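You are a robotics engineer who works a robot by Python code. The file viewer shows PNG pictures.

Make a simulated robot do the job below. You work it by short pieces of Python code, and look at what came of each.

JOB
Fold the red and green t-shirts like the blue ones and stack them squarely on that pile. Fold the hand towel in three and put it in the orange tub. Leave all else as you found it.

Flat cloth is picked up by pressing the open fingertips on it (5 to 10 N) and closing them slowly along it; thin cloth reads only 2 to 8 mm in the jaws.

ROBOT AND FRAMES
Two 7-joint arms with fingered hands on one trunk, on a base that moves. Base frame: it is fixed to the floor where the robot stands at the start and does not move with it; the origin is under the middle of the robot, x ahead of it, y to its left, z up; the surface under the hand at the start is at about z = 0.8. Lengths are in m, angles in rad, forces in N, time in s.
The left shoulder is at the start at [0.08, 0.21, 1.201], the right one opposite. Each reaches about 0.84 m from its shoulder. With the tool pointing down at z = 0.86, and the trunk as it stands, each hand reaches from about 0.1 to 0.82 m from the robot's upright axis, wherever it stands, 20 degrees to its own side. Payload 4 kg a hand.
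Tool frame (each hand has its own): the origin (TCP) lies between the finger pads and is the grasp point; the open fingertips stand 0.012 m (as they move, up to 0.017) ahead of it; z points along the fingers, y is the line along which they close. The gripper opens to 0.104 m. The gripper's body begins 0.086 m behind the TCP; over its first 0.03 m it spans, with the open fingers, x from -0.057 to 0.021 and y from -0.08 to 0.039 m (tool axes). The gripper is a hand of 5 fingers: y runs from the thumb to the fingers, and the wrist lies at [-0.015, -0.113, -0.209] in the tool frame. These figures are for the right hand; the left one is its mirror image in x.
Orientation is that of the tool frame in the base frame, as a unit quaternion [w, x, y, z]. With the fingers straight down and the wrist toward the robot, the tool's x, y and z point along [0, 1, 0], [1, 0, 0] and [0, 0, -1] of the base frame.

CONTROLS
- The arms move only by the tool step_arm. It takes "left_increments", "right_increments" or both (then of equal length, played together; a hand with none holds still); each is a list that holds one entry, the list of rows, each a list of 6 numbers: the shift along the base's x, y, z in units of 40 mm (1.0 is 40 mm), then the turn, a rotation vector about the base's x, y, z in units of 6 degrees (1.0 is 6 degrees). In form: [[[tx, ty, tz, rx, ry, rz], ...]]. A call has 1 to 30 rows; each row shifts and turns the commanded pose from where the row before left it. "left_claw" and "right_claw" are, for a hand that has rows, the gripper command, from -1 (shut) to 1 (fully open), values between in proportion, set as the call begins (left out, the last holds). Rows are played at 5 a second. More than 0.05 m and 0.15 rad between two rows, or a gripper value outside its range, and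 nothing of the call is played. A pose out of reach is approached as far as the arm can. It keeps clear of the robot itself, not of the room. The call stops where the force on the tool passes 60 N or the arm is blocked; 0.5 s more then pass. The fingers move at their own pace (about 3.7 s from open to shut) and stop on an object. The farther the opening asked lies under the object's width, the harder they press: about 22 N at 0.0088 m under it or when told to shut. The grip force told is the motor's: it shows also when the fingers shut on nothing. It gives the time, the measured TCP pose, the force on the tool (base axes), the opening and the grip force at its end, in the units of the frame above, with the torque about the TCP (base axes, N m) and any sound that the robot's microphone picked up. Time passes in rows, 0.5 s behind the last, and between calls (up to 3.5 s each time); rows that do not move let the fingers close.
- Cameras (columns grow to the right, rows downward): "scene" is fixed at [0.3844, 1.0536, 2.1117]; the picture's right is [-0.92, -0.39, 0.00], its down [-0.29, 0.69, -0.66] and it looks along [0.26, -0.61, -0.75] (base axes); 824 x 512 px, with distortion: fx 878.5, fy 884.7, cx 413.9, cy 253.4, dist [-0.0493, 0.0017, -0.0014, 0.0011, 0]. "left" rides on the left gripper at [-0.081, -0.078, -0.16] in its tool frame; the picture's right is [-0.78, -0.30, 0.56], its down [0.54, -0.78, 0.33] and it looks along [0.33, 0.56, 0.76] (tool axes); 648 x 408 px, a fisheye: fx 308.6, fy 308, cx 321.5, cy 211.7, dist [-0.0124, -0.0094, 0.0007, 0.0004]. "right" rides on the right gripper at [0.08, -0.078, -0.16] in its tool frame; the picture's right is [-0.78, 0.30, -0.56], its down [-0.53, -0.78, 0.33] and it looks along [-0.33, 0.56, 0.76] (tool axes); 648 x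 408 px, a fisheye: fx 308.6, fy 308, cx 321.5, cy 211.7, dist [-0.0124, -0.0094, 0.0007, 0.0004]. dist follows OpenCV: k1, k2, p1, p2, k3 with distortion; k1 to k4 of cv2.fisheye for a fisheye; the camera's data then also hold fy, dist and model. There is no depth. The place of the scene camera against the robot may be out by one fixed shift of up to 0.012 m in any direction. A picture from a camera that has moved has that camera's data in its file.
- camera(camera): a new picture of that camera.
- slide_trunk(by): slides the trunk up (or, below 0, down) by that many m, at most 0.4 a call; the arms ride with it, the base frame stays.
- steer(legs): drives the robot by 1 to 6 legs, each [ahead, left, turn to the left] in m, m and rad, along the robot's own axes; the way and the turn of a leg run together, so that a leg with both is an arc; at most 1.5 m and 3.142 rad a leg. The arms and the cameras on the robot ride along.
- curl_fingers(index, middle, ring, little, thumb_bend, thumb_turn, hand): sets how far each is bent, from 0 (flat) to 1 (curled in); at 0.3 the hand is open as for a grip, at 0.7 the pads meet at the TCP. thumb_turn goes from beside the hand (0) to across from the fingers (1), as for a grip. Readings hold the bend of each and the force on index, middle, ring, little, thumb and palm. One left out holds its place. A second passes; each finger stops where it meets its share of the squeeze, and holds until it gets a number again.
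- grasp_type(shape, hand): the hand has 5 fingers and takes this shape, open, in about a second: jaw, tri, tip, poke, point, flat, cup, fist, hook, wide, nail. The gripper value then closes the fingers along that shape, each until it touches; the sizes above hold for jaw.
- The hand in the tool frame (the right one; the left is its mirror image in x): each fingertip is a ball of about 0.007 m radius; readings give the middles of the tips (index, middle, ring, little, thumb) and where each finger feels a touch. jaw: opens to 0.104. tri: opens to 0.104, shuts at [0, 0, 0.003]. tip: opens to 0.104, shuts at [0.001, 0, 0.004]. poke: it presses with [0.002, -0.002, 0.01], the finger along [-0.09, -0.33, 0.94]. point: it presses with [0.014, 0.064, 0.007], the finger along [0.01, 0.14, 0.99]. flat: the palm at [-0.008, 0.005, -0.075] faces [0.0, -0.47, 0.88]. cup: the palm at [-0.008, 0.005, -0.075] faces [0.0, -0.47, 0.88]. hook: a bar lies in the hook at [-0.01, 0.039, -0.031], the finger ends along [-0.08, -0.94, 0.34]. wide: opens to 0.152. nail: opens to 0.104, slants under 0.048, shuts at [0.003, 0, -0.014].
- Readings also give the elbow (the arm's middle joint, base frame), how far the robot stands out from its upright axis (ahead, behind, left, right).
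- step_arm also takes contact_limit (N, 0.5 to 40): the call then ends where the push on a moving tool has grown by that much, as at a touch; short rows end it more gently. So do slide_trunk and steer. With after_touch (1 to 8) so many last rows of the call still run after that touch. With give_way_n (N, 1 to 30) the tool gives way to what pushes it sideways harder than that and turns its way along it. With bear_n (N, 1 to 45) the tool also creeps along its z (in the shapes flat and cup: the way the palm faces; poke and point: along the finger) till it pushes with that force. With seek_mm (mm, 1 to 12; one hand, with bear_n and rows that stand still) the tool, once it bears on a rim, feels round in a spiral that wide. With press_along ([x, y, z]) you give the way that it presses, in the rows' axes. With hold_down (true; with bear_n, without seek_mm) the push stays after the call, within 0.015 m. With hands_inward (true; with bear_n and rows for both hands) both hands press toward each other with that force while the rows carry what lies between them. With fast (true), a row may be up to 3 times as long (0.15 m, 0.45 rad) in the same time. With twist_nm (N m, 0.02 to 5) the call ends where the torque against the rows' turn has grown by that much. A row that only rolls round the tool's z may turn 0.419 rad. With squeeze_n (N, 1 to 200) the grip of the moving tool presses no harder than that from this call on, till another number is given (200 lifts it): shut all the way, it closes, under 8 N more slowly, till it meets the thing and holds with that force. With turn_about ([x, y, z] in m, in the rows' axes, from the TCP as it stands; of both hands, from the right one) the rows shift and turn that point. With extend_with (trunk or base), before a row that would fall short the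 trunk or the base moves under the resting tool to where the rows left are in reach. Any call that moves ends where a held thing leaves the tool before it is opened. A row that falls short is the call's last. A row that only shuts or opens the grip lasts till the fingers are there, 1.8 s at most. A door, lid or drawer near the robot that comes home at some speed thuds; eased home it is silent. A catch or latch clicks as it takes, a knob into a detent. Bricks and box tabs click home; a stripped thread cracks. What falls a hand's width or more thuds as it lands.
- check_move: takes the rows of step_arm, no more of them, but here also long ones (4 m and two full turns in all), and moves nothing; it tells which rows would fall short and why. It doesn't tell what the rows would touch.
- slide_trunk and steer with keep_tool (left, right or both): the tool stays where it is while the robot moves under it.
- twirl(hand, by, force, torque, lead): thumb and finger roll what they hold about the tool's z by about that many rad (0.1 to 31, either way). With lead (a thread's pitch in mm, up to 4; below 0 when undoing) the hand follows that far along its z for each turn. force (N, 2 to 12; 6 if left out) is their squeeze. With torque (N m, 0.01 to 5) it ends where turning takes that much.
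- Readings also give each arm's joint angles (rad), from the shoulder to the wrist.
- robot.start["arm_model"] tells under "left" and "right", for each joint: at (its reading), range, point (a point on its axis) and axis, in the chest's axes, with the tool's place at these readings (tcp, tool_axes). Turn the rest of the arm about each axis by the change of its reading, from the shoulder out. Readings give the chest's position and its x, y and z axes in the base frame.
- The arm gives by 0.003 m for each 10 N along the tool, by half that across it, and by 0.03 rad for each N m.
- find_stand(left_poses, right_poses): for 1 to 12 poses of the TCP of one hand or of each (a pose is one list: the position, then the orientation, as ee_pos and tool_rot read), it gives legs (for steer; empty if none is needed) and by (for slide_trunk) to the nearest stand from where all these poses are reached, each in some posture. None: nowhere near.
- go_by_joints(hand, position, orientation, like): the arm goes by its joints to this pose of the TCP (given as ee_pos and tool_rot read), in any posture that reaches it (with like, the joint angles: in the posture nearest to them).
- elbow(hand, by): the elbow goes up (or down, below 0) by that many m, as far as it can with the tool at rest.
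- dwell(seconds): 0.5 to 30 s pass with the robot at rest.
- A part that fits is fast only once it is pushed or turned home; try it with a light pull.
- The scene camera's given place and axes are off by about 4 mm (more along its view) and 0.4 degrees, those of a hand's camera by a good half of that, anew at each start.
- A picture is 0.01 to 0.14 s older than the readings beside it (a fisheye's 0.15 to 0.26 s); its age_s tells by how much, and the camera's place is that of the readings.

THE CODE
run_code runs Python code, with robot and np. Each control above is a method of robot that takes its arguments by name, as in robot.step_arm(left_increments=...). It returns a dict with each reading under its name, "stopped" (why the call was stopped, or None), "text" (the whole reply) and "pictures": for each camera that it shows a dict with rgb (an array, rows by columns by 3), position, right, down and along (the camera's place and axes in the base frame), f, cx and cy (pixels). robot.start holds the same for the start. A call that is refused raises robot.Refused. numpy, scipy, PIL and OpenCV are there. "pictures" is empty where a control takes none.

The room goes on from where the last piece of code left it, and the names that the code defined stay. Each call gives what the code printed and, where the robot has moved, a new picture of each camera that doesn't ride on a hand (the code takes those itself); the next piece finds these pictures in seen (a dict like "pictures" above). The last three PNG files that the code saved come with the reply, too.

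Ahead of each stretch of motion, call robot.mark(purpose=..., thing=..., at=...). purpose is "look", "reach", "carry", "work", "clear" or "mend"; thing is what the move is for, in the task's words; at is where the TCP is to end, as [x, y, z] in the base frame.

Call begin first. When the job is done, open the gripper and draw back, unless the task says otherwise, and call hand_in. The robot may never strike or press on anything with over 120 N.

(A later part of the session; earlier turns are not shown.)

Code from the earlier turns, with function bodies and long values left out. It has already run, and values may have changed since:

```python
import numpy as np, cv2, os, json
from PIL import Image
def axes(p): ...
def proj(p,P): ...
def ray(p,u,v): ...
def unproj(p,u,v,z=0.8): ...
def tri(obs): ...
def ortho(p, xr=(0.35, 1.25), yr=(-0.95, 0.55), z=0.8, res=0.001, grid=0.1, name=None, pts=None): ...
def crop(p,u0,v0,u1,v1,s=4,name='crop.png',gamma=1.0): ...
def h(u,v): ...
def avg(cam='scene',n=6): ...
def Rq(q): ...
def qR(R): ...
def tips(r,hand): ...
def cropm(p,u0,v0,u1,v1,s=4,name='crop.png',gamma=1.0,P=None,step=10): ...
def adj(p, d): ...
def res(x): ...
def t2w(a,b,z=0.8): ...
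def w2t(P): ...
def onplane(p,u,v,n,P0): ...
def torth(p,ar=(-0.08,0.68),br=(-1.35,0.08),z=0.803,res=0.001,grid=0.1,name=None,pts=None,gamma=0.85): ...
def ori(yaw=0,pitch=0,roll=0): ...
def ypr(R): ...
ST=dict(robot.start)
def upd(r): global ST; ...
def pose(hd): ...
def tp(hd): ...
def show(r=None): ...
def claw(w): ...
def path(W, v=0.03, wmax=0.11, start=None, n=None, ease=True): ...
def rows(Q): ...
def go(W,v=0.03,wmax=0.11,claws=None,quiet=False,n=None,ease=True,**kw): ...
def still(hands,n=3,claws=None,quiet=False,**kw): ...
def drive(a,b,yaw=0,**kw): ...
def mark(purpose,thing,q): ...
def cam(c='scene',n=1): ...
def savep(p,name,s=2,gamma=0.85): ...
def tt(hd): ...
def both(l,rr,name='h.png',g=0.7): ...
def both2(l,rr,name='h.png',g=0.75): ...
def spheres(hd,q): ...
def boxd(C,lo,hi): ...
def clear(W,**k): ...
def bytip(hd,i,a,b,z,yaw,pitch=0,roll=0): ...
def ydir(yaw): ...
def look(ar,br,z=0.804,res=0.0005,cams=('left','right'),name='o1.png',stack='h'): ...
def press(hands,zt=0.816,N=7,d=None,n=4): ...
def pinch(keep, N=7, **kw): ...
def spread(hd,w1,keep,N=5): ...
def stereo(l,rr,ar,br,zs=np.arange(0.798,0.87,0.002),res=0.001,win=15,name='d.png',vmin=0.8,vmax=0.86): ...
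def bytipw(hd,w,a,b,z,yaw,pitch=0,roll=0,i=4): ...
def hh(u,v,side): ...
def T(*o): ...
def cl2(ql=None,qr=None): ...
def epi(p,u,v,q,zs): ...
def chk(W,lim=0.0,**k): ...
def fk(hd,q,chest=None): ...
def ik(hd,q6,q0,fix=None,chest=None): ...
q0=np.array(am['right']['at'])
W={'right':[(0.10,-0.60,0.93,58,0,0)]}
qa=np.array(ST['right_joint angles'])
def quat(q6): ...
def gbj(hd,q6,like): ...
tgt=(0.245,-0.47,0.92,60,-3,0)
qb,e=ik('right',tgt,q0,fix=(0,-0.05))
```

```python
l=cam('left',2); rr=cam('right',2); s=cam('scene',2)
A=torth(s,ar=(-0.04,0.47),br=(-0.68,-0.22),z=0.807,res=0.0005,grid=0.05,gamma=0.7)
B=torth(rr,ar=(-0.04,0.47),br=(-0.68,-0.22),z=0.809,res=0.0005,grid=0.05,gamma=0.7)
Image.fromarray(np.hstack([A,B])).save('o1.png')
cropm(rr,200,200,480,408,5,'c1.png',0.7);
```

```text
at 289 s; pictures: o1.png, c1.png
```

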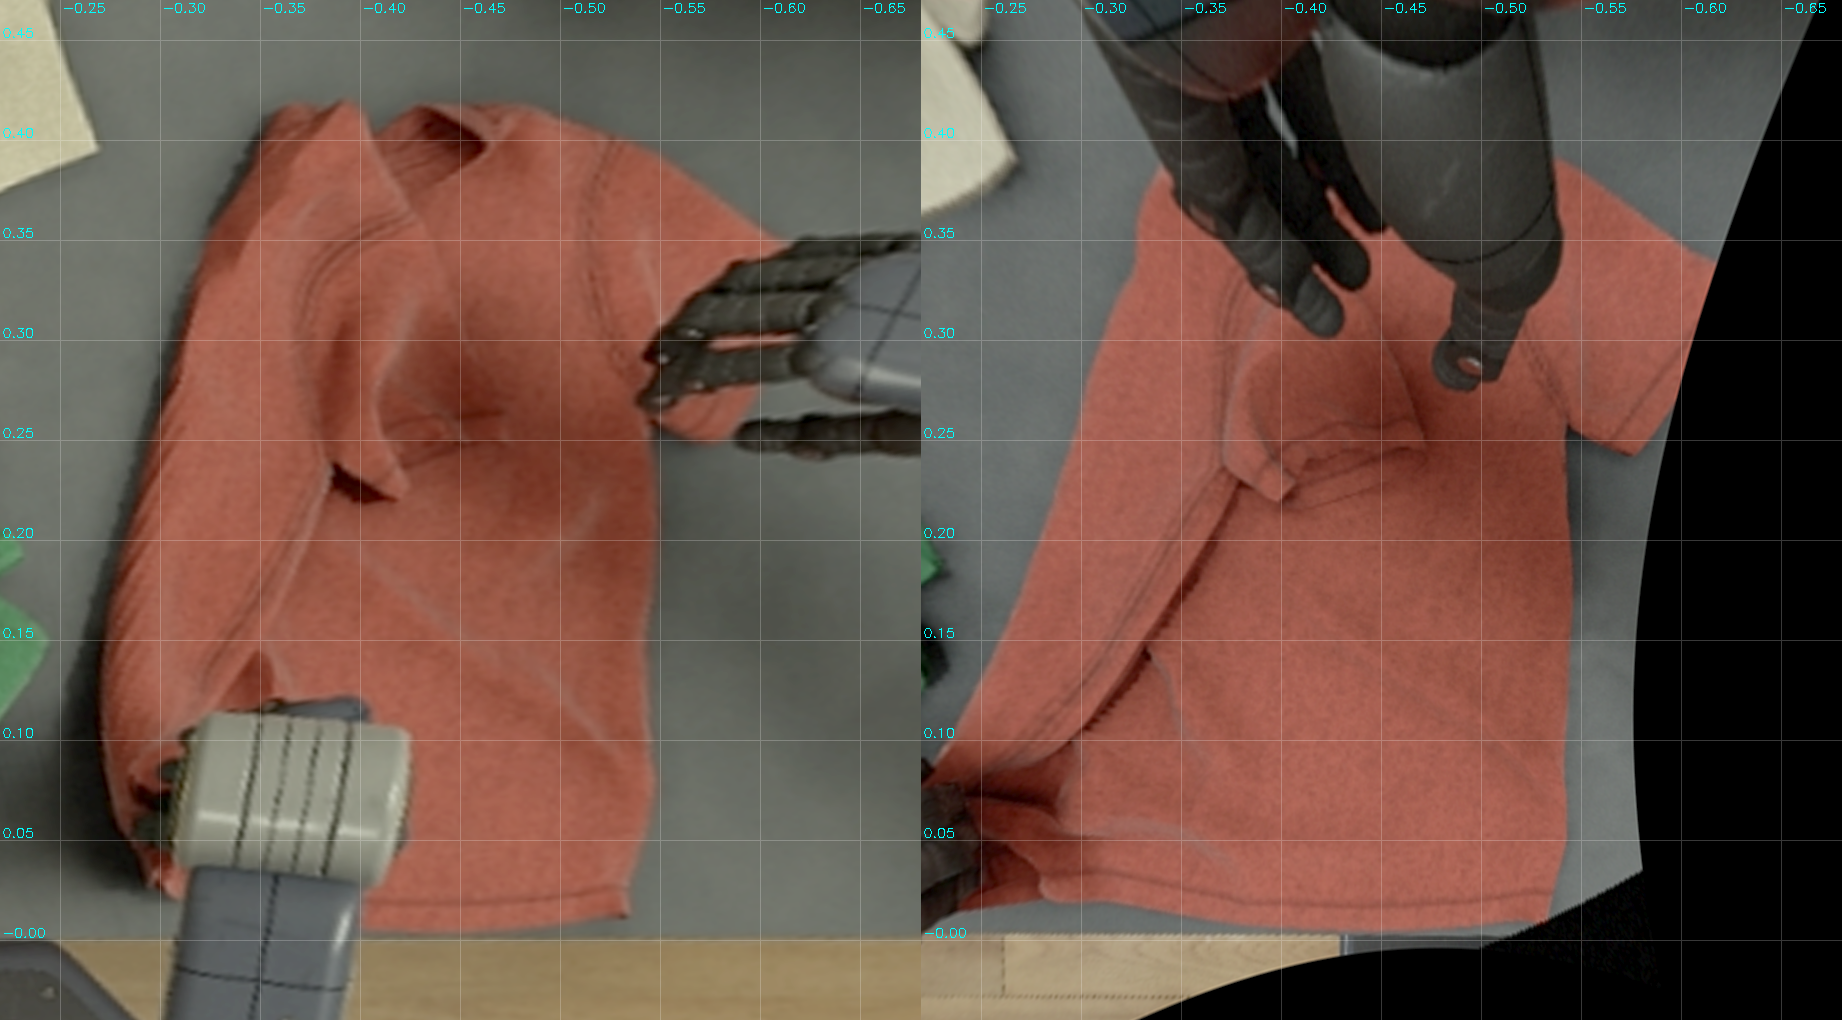

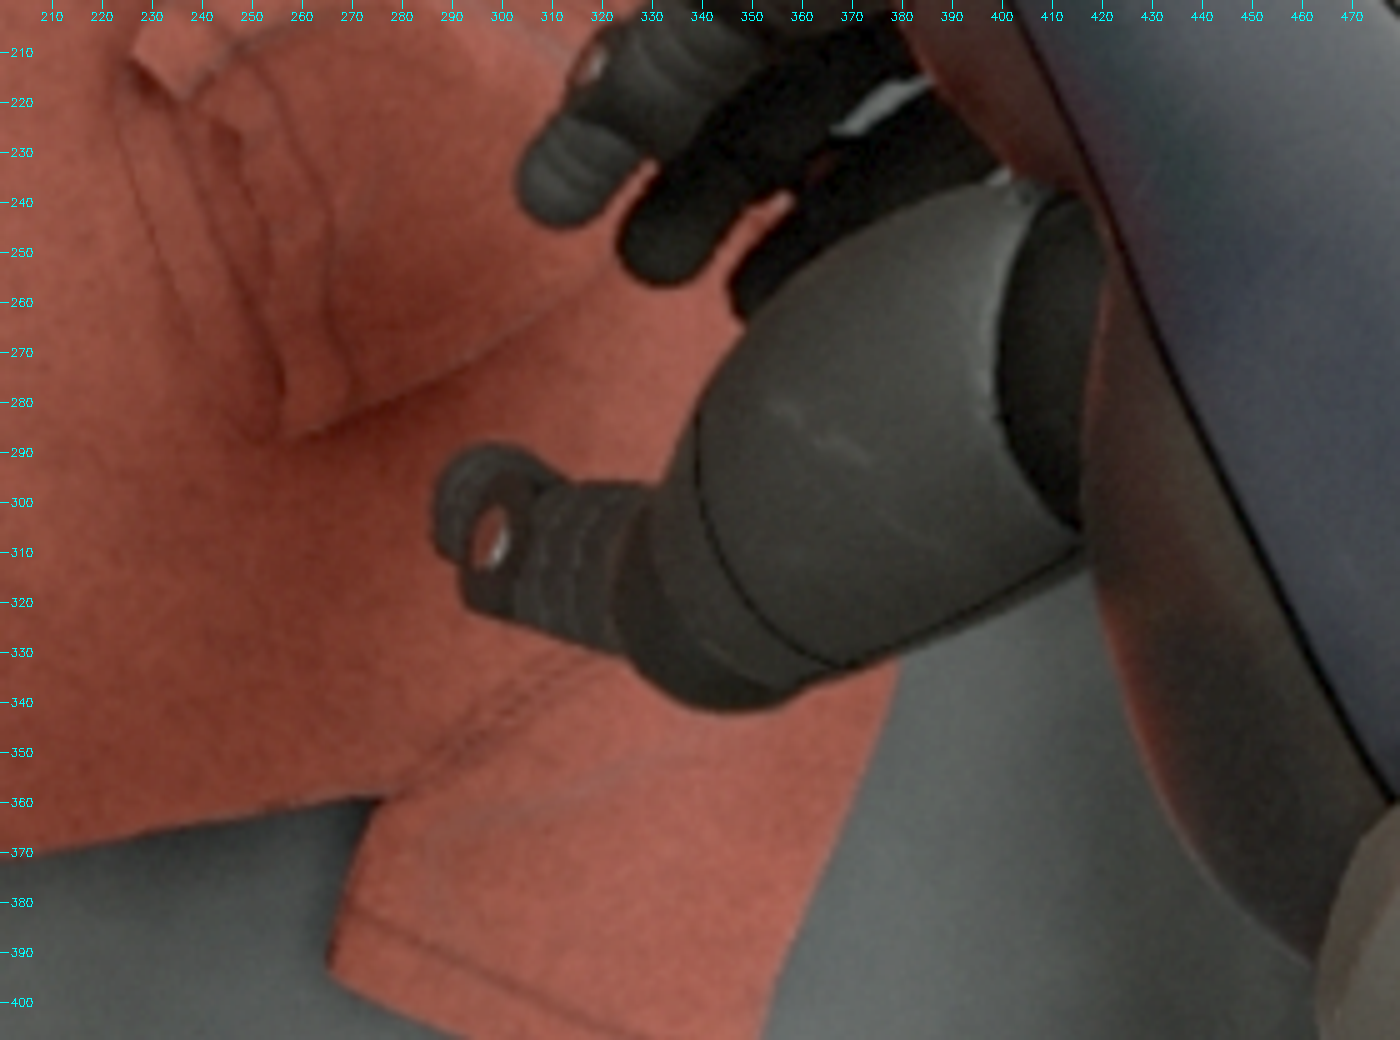

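```python
W={'right':[(0.258,-0.457,0.85,66,0,0),(0.263,-0.452,0.823,68,0,0)]}
mark('mend','red t-shirt',W['right'][-1])
go(W,v=0.025,quiet=True)
r=press(['right'],zt=0.816,N=4,n=3); show(r)
r=pinch({'right':+1},N=4)
q=tp('right')
go({'right':[(q[0]+0.005,q[1]+0.005,0.85,68,3,0),(q[0]+0.03,q[1]+0.04,0.90,68,8,0)]},v=0.025)
l=cam('left',2); rr=cam('right',2); s=cam('scene',2); both2(l,rr); cropm(s,320,150,600,360,5,'c3.png',0.8);
```

```text
stopped: None t 291.4
left [ 0.055  -0.2741  0.854 ] [-86.1   0.4  -0.2] F [-0.6, -0.6, -1.2] open 0.0 grip 22.2 ff [0.1, 0.1, 0.1, 0.0, 0.0, 0.1] elb [-0.23 -0.11  1.02]
right [ 0.263  -0.4517  0.8146] [68.1  0.5 -0.4] F [-0.7, 0.2, 4.0] open 0.0298 grip 0.2 ff [0.1, 0.0, 0.2, 0.0, 0.1, 0.1] elb [ 0.01 -0.77  0.97]
base [-0.261 -0.556] -0.0 chest z 1.1987
stopped: None t 293.5
left [ 0.0551 -0.2741  0.8542] [-86.1   0.4  -0.2] F [-0.6, -0.4, -0.9] open 0.0 grip 21.6 ff [0.0, 0.0, 0.0, 0.1, 0.0, 0.1] elb [-0.23 -0.11  1.02]
right [ 0.2685 -0.4382  0.8152] [68.1  0.3 -0.5] F [0.2, 0.0, 3.1] open 0.0 grip 22.3 ff [0.0, 0.0, 0.0, 0.1, 0.1, 0.0] elb [ 0.02 -0.76  0.97]
base [-0.261 -0.556] -0.0 chest z 1.1986
stopped: None t 295.3
left [ 0.0551 -0.2742  0.8542] [-86.1   0.4  -0.2] F [-0.6, -0.5, -1.1] open 0.0 grip 22.4 ff [0.1, 0.0, 0.1, 0.1, 0.1, 0.0] elb [-0.23 -0.11  1.02]
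right [ 0.298  -0.3979  0.8986] [68.1  7.8  0.4] F [-1.0, -0.8, -0.5] open 0.0 grip 22.3 ff [0.0, 0.0, 0.1, 0.1, 0.0, 0.1] elb [ 0.05 -0.74  1.  ]
base [-0.261 -0.556] -0.0 chest z 1.1986
at 295 s; pictures: scene, h.png, c3.png
```

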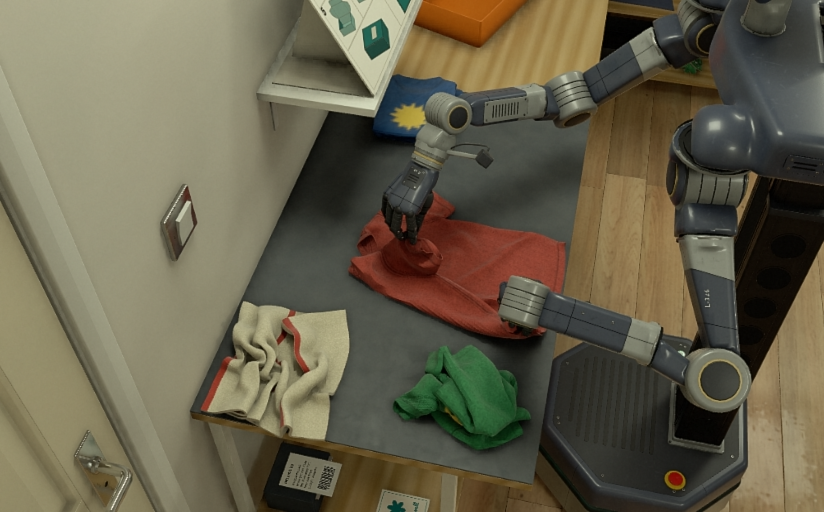

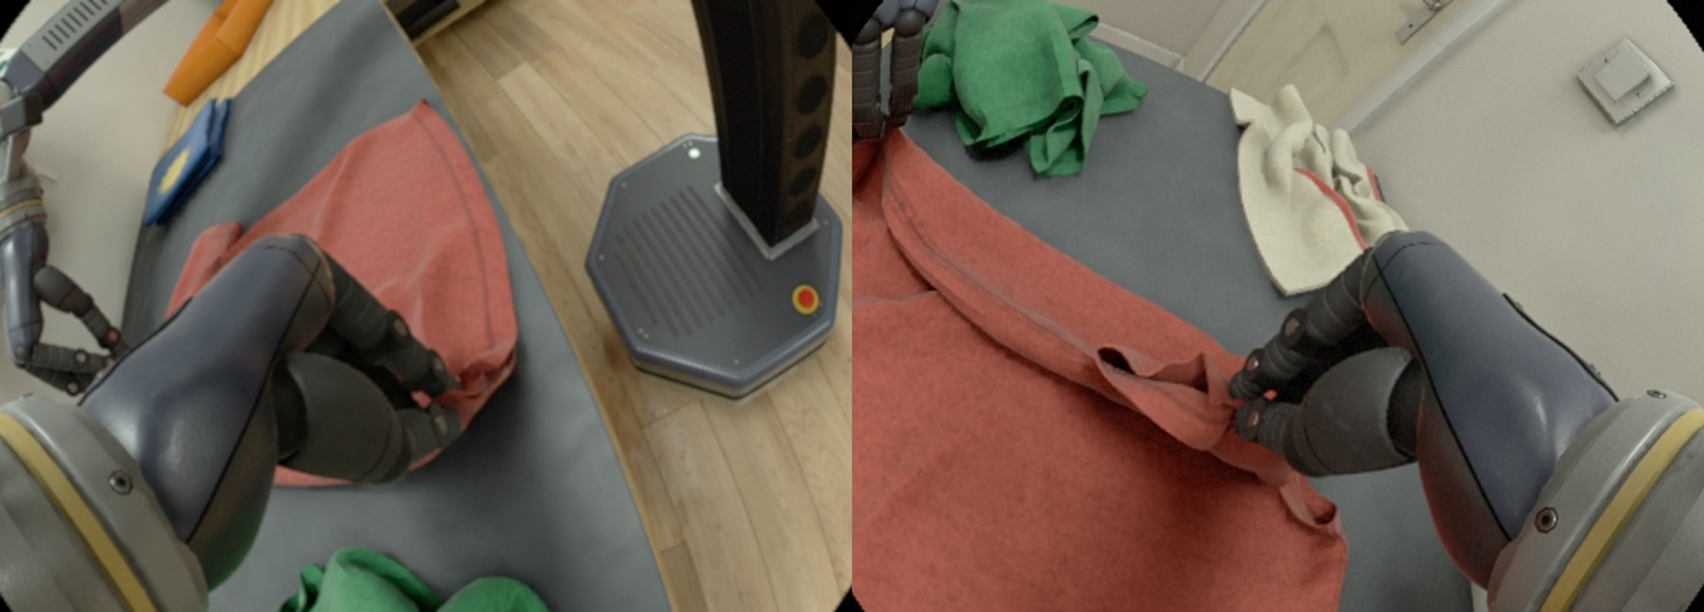

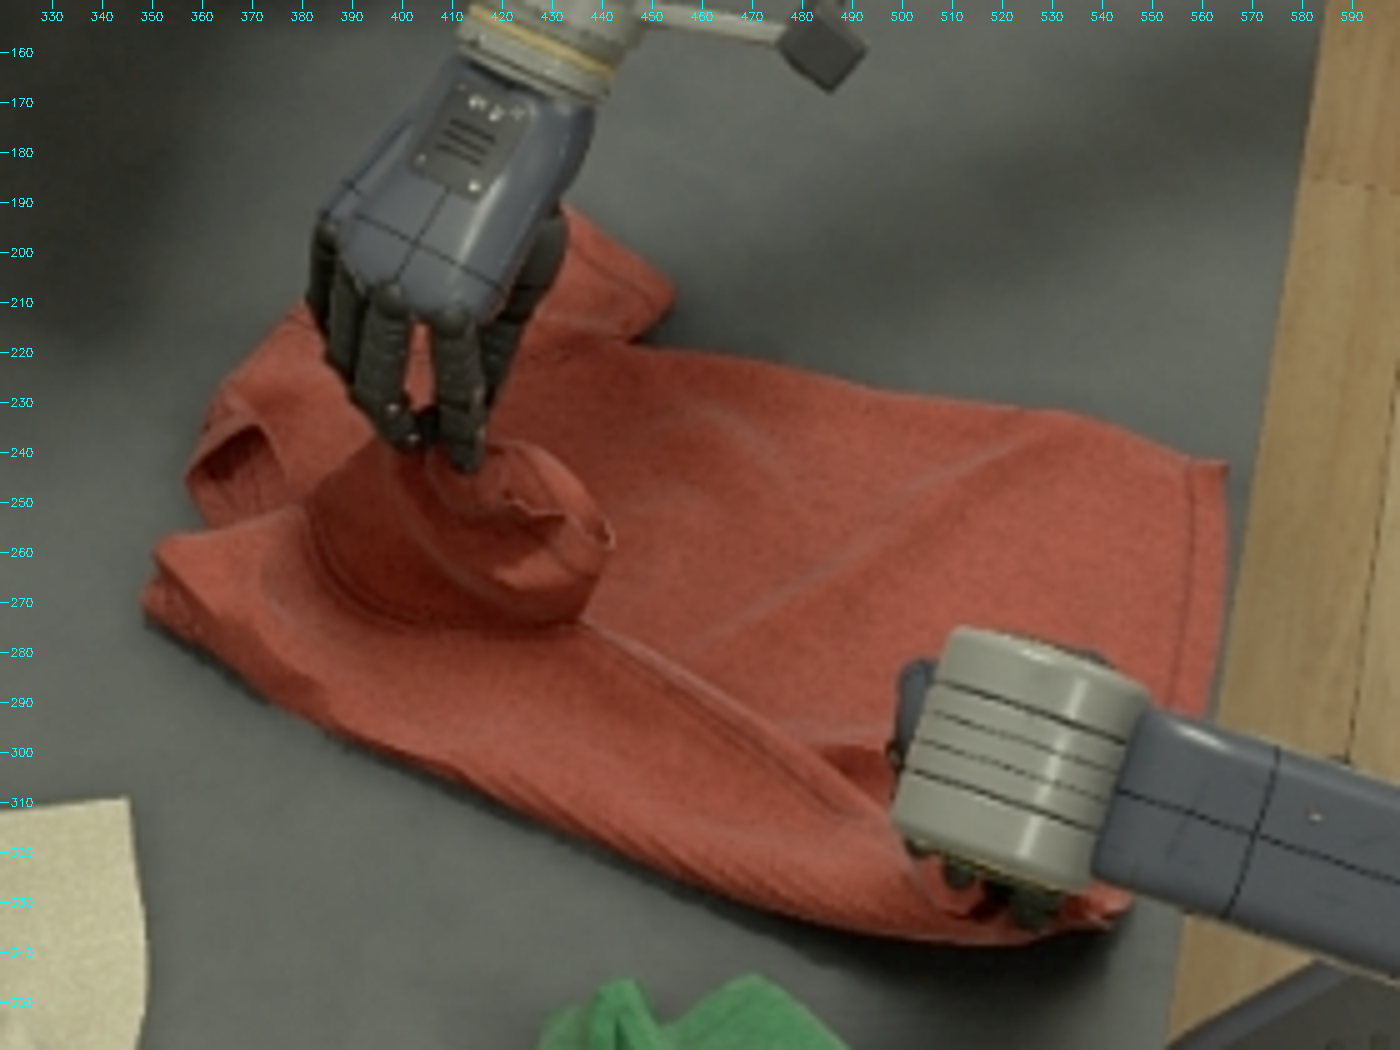

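```python
W={'right':[(0.33,-0.33,0.96,68,18,0),(0.352,-0.245,0.985,68,28,0)],
   'left':[(0.058,-0.27,0.858,-86,0,0),(0.062,-0.265,0.862,-86,0,0)]}
if chk(W):
    mark('mend','red t-shirt',W['right'][-1])
    go(W,v=0.025)
    l=cam('left',2); rr=cam('right',2); s=cam('scene',2); both2(l,rr); cropm(s,320,150,600,360,5,'c3.png',0.8);
```

```text
clear {'right': {'shelf': np.float64(0.029), 'wall': np.float64(0.19), 'table': np.float64(0.085)}, 'left': {'shelf': np.float64(0.35), 'wall': np.float64(0.466), 'table': np.float64(0.039)}, 'hands': np.float64(0.145)}
8 rows: every row is in reach
stopped: None t 298.3
left [ 0.0617 -0.2645  0.8623] [-86.   -0.   -0.3] F [0.6, -1.2, -1.6] open 0.0 grip 22.5 ff [0.0, 0.1, 0.0, 0.1, 0.0, 0.1] elb [-0.23 -0.11  1.03]
right [ 0.353  -0.2459  0.9845] [67.7 28.   0. ] F [-0.6, 1.3, -0.4] open 0.0 grip 21.9 ff [0.0, 0.0, 0.0, 0.1, 0.1, 0.0] elb [ 0.07 -0.63  1.08]
base [-0.261 -0.556] -0.0 chest z 1.1986
at 299 s; pictures: scene, h.png, c3.png
```

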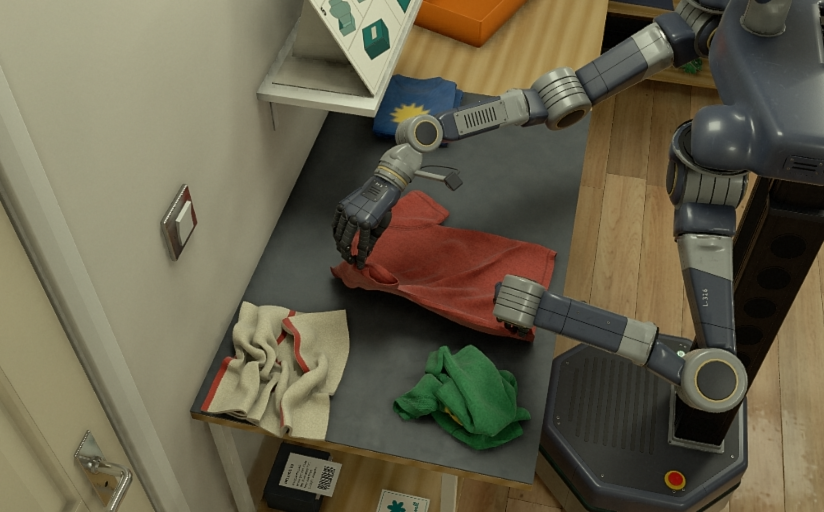

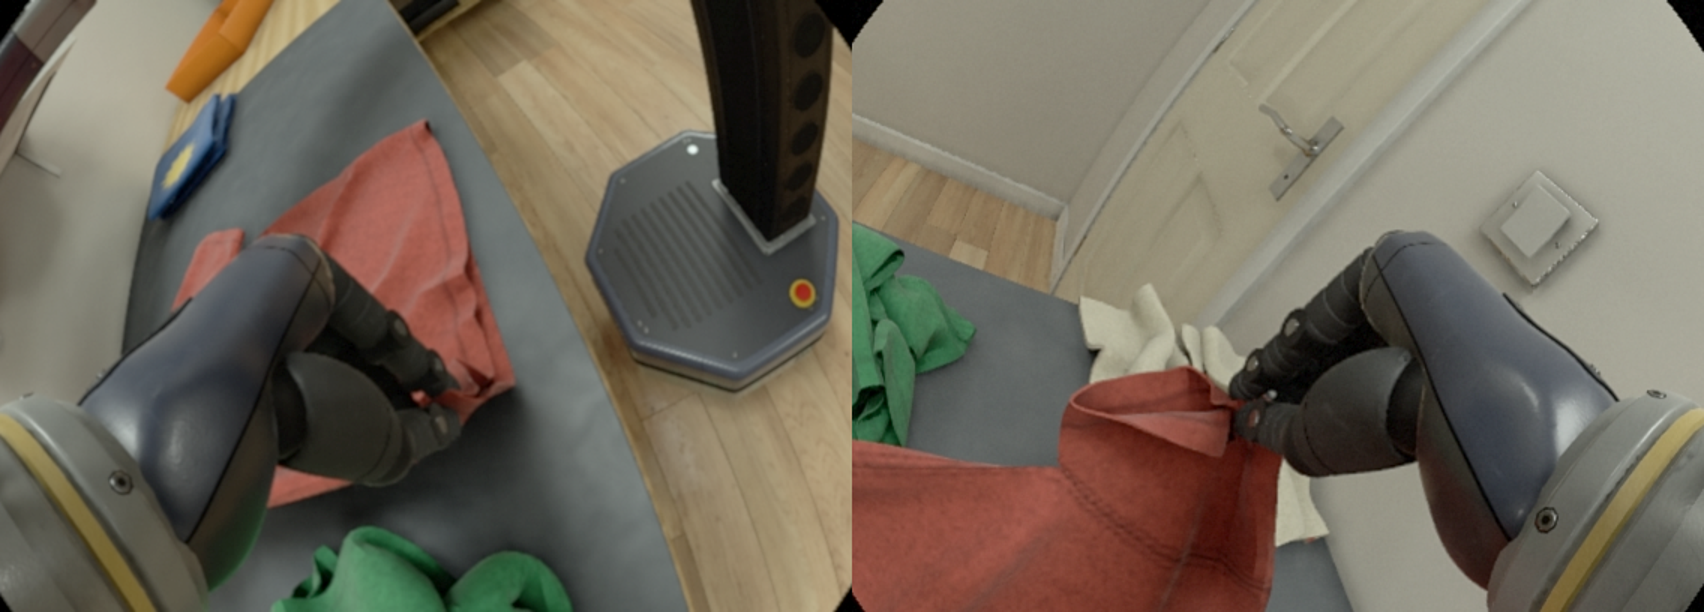

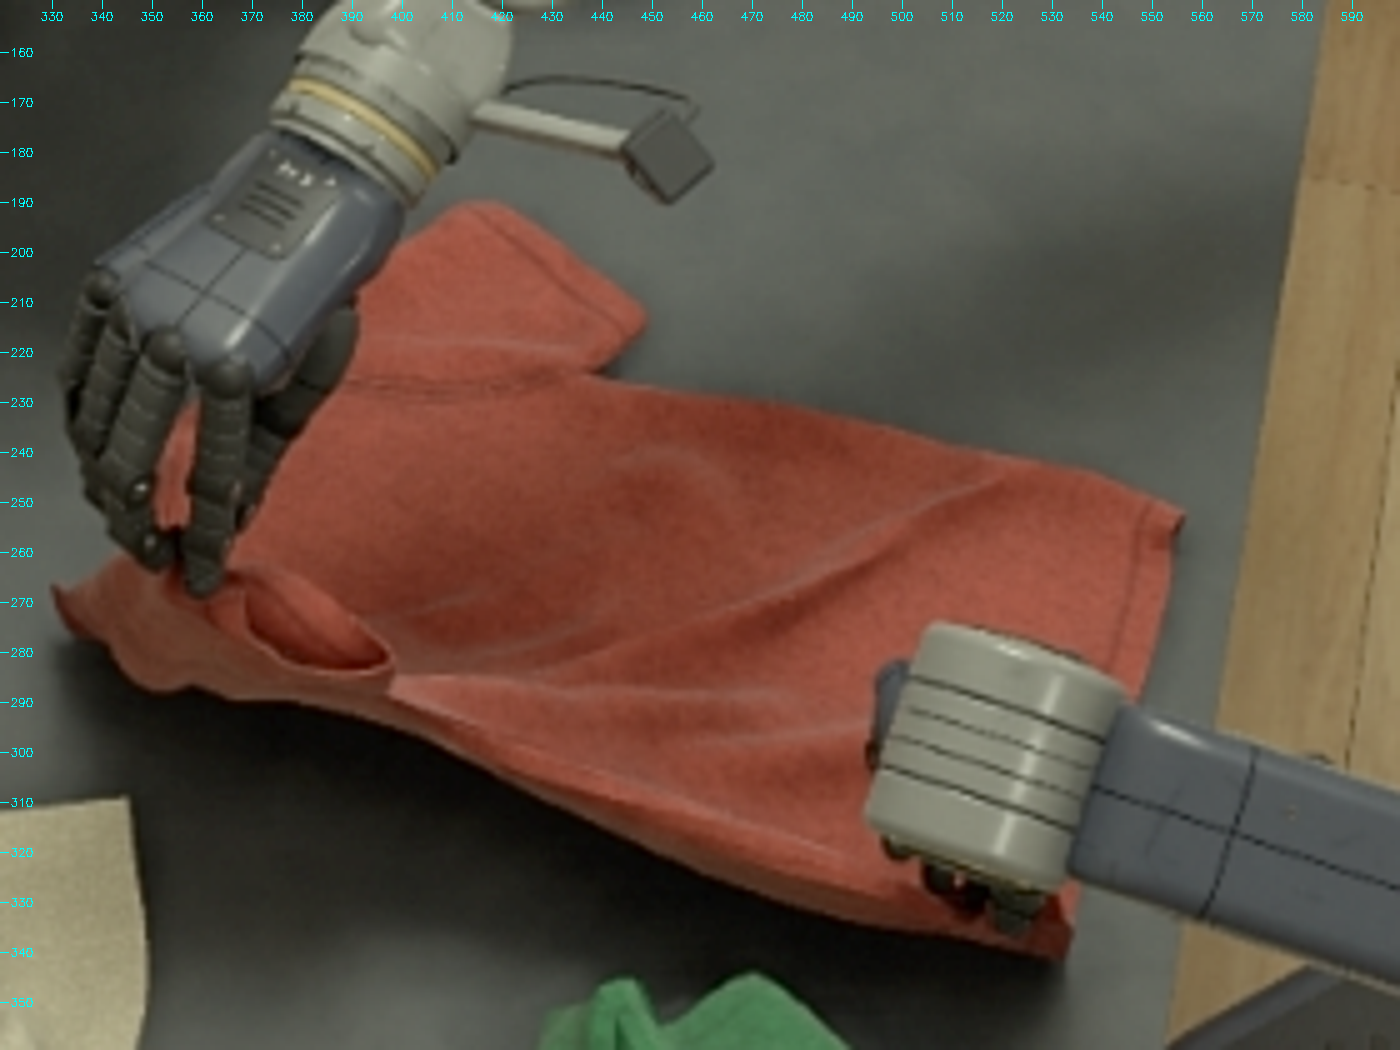

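```python
torth(s,ar=(-0.04,0.5),br=(-0.68,-0.2),z=0.805,res=0.0005,grid=0.05,gamma=0.7,name='o1.png');
for nm,uv in dict(hemR=(556.5,253),seam1=(510,240),armpit=(441,224.5),cuffR=(416,189.5),cuffRb=(449,213),hemL=(533,342)).items():
    print(nm,w2t(unproj(s,*uv,0.804)).round(3))
```

```text
hemR [ 0.025 -0.504  0.804]
seam1 [ 0.121 -0.517  0.804]
armpit [ 0.266 -0.527  0.804]
cuffR [ 0.339 -0.614  0.804]
cuffRb [ 0.256 -0.563  0.804]
hemL [ 0.04  -0.277  0.804]
at 299 s; pictures: o1.png
```

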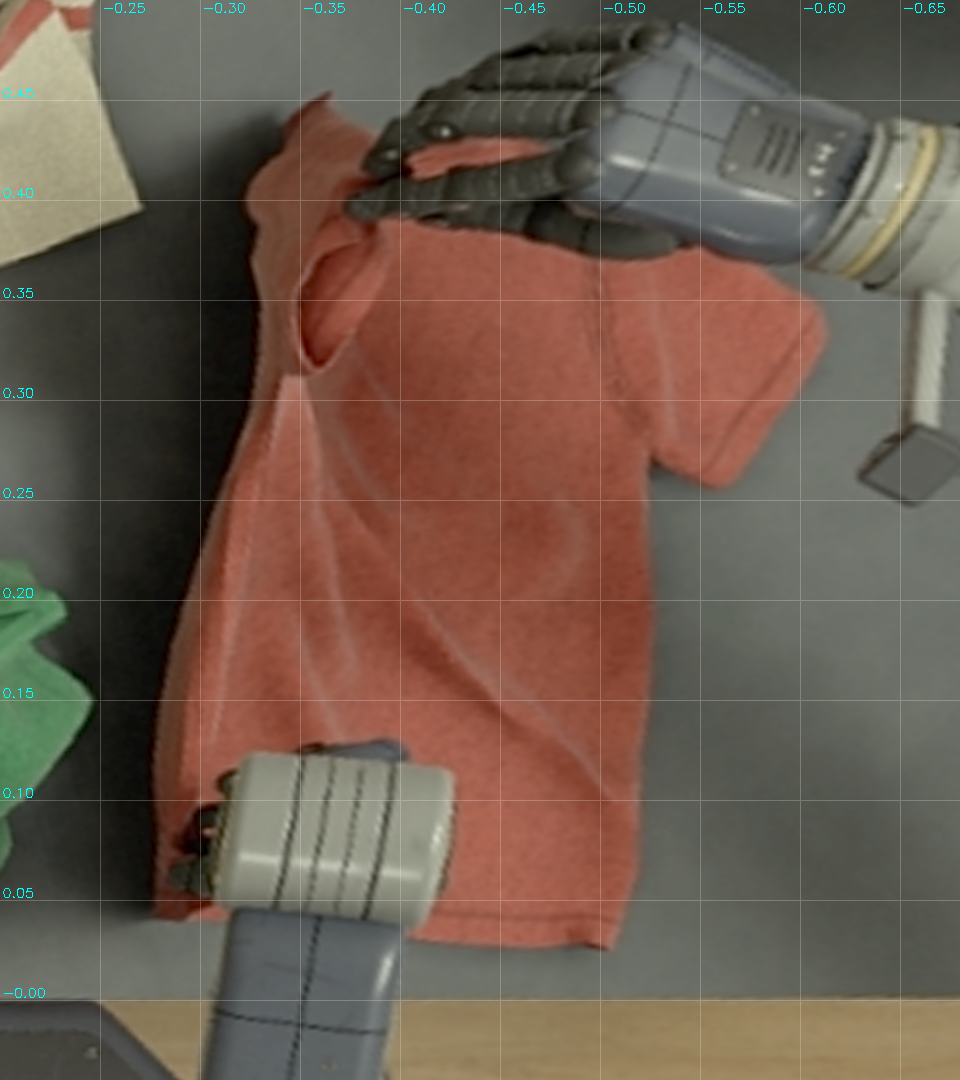

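```python
W={'right':[(0.345,-0.228,0.925,70,24,0),(0.34,-0.295,0.925,76,20,0),(0.338,-0.368,0.885,84,16,0),(0.337,-0.403,0.826,88,12,0)],
   'left':[(0.058,-0.25,0.852,-86,0,0),(0.056,-0.268,0.856,-88,2,0),(0.054,-0.292,0.846,-90,4,0),(0.053,-0.305,0.824,-92,5,0)]}
if chk(W,v=0.025):
    mark('work','red t-shirt',W['right'][-1])
    go(W,v=0.025)
    l=cam('left',2); rr=cam('right',2); s=cam('scene',2); both2(l,rr)
    torth(s,ar=(-0.04,0.5),br=(-0.68,-0.2),z=0.807,res=0.0005,grid=0.05,gamma=0.7,name='o1.png');
```

```text
clear {'right': {'shelf': np.float64(-0.007), 'wall': np.float64(0.188), 'table': np.float64(0.013)}, 'left': {'shelf': np.float64(0.35), 'wall': np.float64(0.462), 'table': np.float64(0.01)}, 'hands': np.float64(0.122)}
13 rows: right hand would fall short: row 3 (row 3: joint 4 at its end (1 is at the shoulder); short by 0.007 m and 0.017 rad; another posture of the arm reaches the last pose; with extend_with the robot looks for a place from which the rows are in reach)
at 299 s; pictures: scene
```

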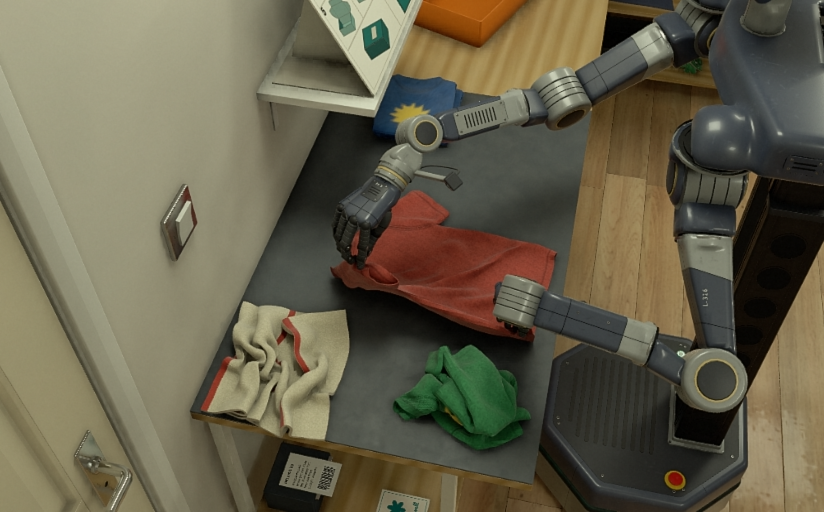

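```python
W={'right':[(0.342,-0.242,0.92,66,28,0),(0.338,-0.30,0.92,70,26,0),(0.337,-0.368,0.882,76,22,0),(0.337,-0.403,0.826,84,14,0)],
   'left':[(0.058,-0.25,0.852,-86,0,0),(0.056,-0.268,0.856,-88,2,0),(0.054,-0.292,0.846,-90,4,0),(0.053,-0.305,0.824,-92,5,0)]}
if chk(W,v=0.025):
    mark('work','red t-shirt',W['right'][-1])
    go(W,v=0.025)
    l=cam('left',2); rr=cam('right',2); s=cam('scene',2); both2(l,rr)
    torth(s,ar=(-0.04,0.5),br=(-0.68,-0.2),z=0.807,res=0.0005,grid=0.05,gamma=0.7,name='o1.png');
```

```text
clear {'right': {'shelf': np.float64(0.03), 'wall': np.float64(0.189), 'table': np.float64(0.013)}, 'left': {'shelf': np.float64(0.35), 'wall': np.float64(0.462), 'table': np.float64(0.01)}, 'hands': np.float64(0.111)}
13 rows: every row is in reach
stopped: None t 301.5
left [ 0.0534 -0.305   0.8237] [-91.8   4.8   0.1] F [-0.8, -0.5, -0.3] open 0.0 grip 21.9 ff [0.0, 0.0, 0.1, 0.0, 0.1, 0.1] elb [-0.23 -0.13  1.  ]
right [ 0.3364 -0.403   0.826 ] [84.3 14.1  0.1] F [0.1, 0.1, 0.7] open 0.0 grip 22.3 ff [0.0, 0.0, 0.0, 0.0, 0.0, 0.1] elb [ 0.07 -0.7   1.04]
base [-0.261 -0.556] -0.0 chest z 1.1988
at 302 s; pictures: scene, h.png, o1.png
```

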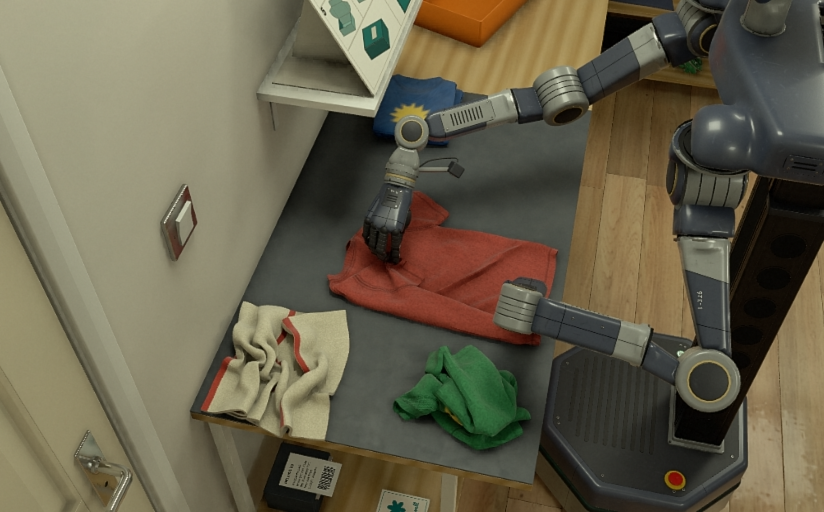

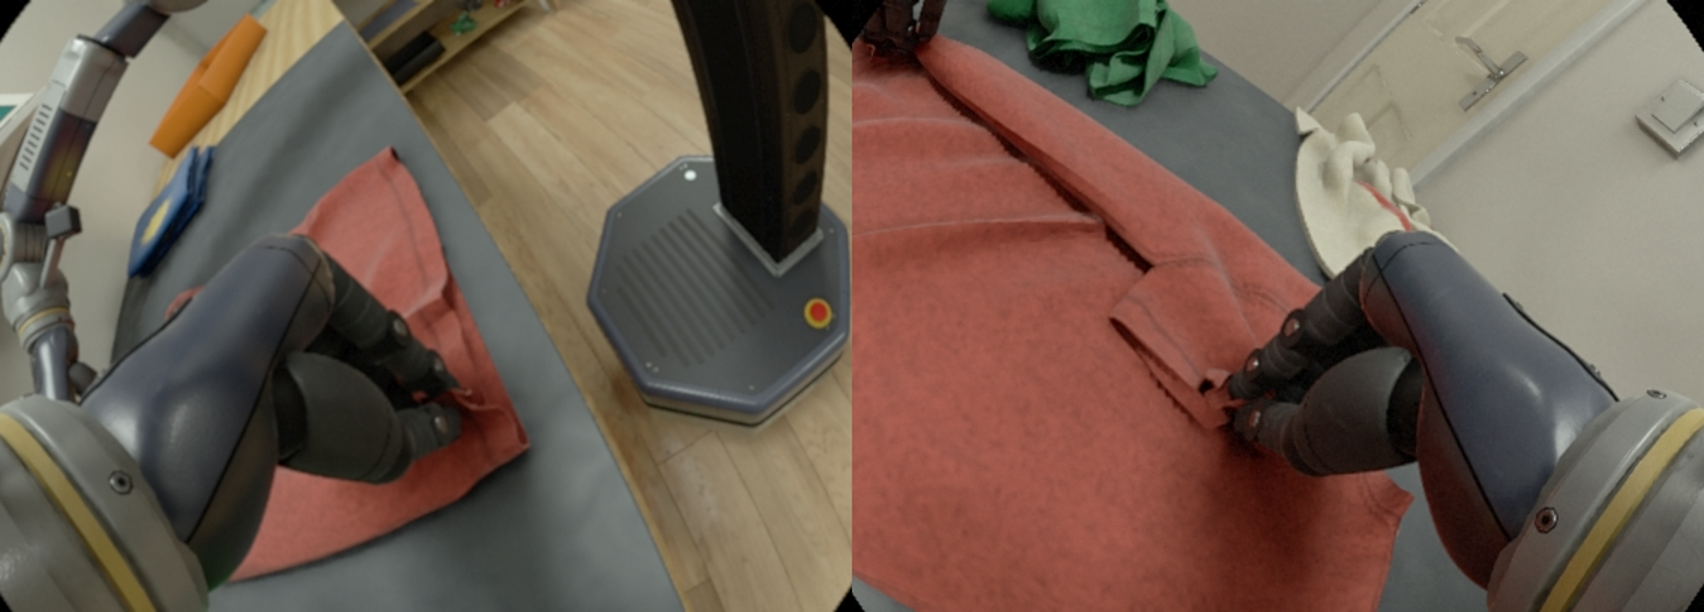

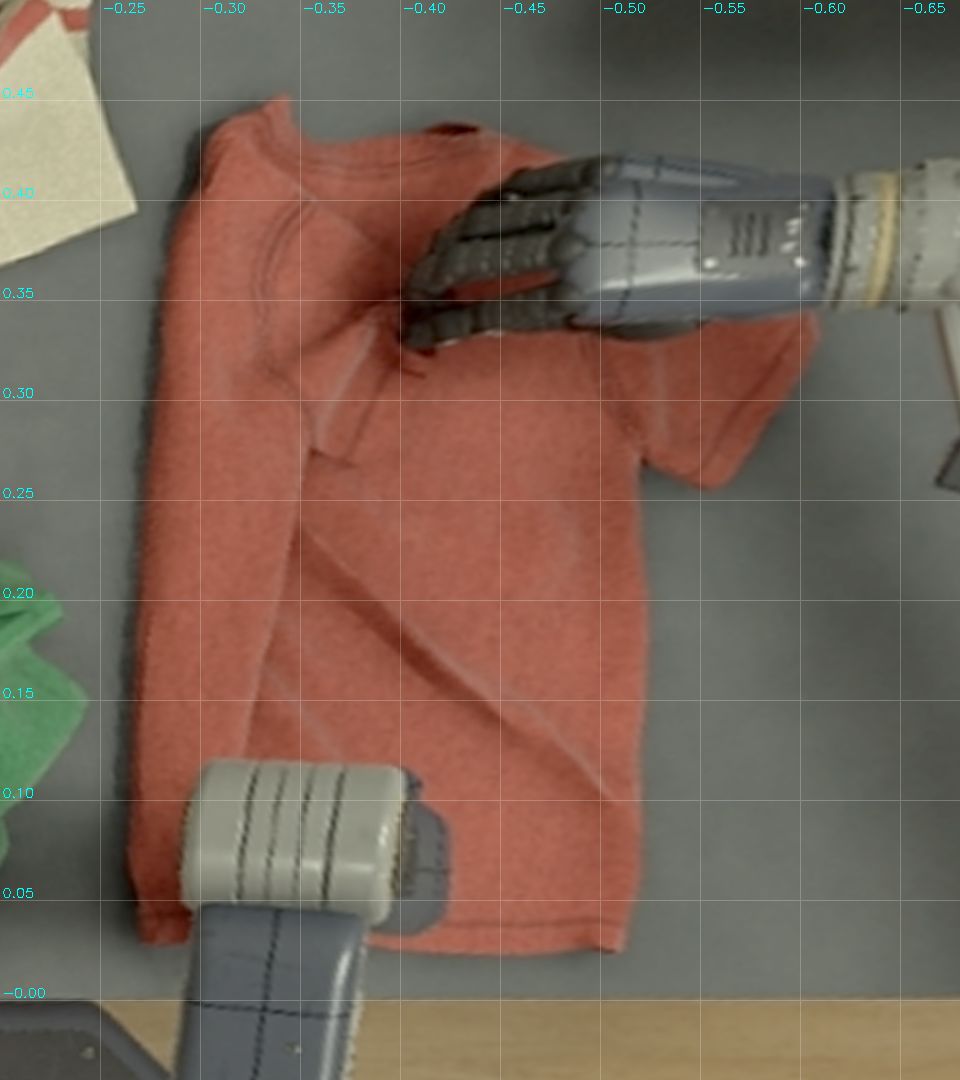

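```python
ql,qr=tp('left'),tp('right')
mark('clear','red t-shirt',(0.337,-0.42,0.86))
go({'left':[(ql[0],ql[1]-0.014,0.826,-92,5,0)],'right':[(qr[0],qr[1]-0.014,0.829,84,14,0)]},n=5,ease=False,claws={'left':claw(0.03),'right':claw(0.03)},quiet=True)
da,db=-0.05,0.126
W={'left':[(ql[0],ql[1]-0.035,0.865,-92,4,0),(0.048-da,-0.492-db,0.865,-92,0,0)],
   'right':[(qr[0],qr[1]-0.035,0.868,84,16,0),(0.332-da,-0.588-db,0.868,88,16,0)]}
print([cl2(a,b) for a,b in zip(W['left'],W['right'])])
if chk(W):
    mark('reach','red t-shirt',(0.332,-0.588,0.868))
    go(W,v=0.035,quiet=True)
    drive(-0.261+da,-0.556+db,0)
    l=cam('left',2); rr=cam('right',2); s=cam('scene',2); both2(l,rr)
    torth(s,ar=(-0.04,0.5),br=(-0.68,-0.2),z=0.807,res=0.0005,grid=0.05,gamma=0.7,name='o2.png');
    look([(-0.03,0.2),(0.22,0.45)],[(-0.6,-0.25),(-0.68,-0.33)],z=0.805,res=0.0004)
```

```text
[array([0.324, 0.462, 0.008, 0.201, 0.202, 5.   , 4.   ]), array([ 0.199,  0.418, -0.008,  0.144,  0.207,  3.   ,  4.   ])]
clear {'left': {'shelf': np.float64(0.199), 'wall': np.float64(0.418), 'table': np.float64(0.012)}, 'right': {'shelf': np.float64(-0.008), 'wall': np.float64(0.144), 'table': np.float64(0.015)}, 'hands': np.float64(0.201)}
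13 rows: every row is in reach
at 303 s; pictures: scene
```

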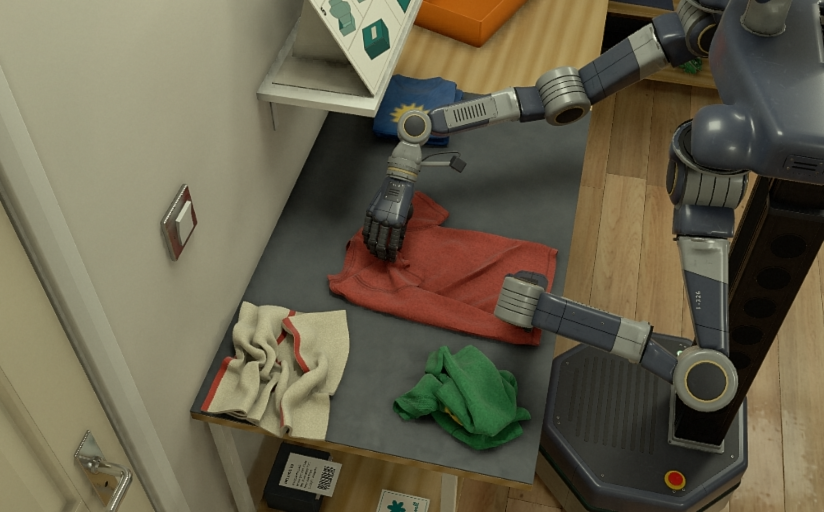

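```python
W={'left':[(ql[0],ql[1]-0.035,0.865,-92,4,0),(0.048-da,-0.492-db,0.87,-92,0,0)],
   'right':[(qr[0],qr[1]-0.035,0.868,80,20,0),(0.328-da,-0.585-db,0.874,74,26,0)]}
if chk(W):
    mark('reach','red t-shirt',(0.328,-0.585,0.874))
    go(W,v=0.035,quiet=True)
    drive(-0.261+da,-0.556+db,0)
    l=cam('left',2); rr=cam('right',2); s=cam('scene',2); both2(l,rr)
    torth(s,ar=(-0.04,0.5),br=(-0.68,-0.2),z=0.807,res=0.0005,grid=0.05,gamma=0.7,name='o2.png');
    look([(-0.03,0.2),(0.22,0.45)],[(-0.6,-0.25),(-0.68,-0.33)],z=0.805,res=0.0004)
```

```text
clear {'left': {'shelf': np.float64(0.199), 'wall': np.float64(0.418), 'table': np.float64(0.012)}, 'right': {'shelf': np.float64(0.026), 'wall': np.float64(0.162), 'table': np.float64(0.015)}, 'hands': np.float64(0.175)}
13 rows: every row is in reach
stopped: None t 308.7
left [ 0.0491 -0.4892  0.8698] [-92.1  -0.2  -0.2] F [0.4, -0.6, -0.5] open 0.031 grip 0.2 ff [0.1, 0.0, 0.0, 0.0, 0.0, 0.1] elb [-0.04 -0.11  0.99]
right [ 0.3288 -0.5822  0.874 ] [73.9 25.9 -0.1] F [-1.6, 0.6, -0.5] open 0.0304 grip 0.0 ff [0.0, 0.1, 0.0, 0.1, 0.1, 0.0] elb [-0.01 -0.72  1.01]
base [-0.309 -0.429] 0.1 chest z 1.1981
at 309 s; pictures: scene, h.png, o2.png, o1.png
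```

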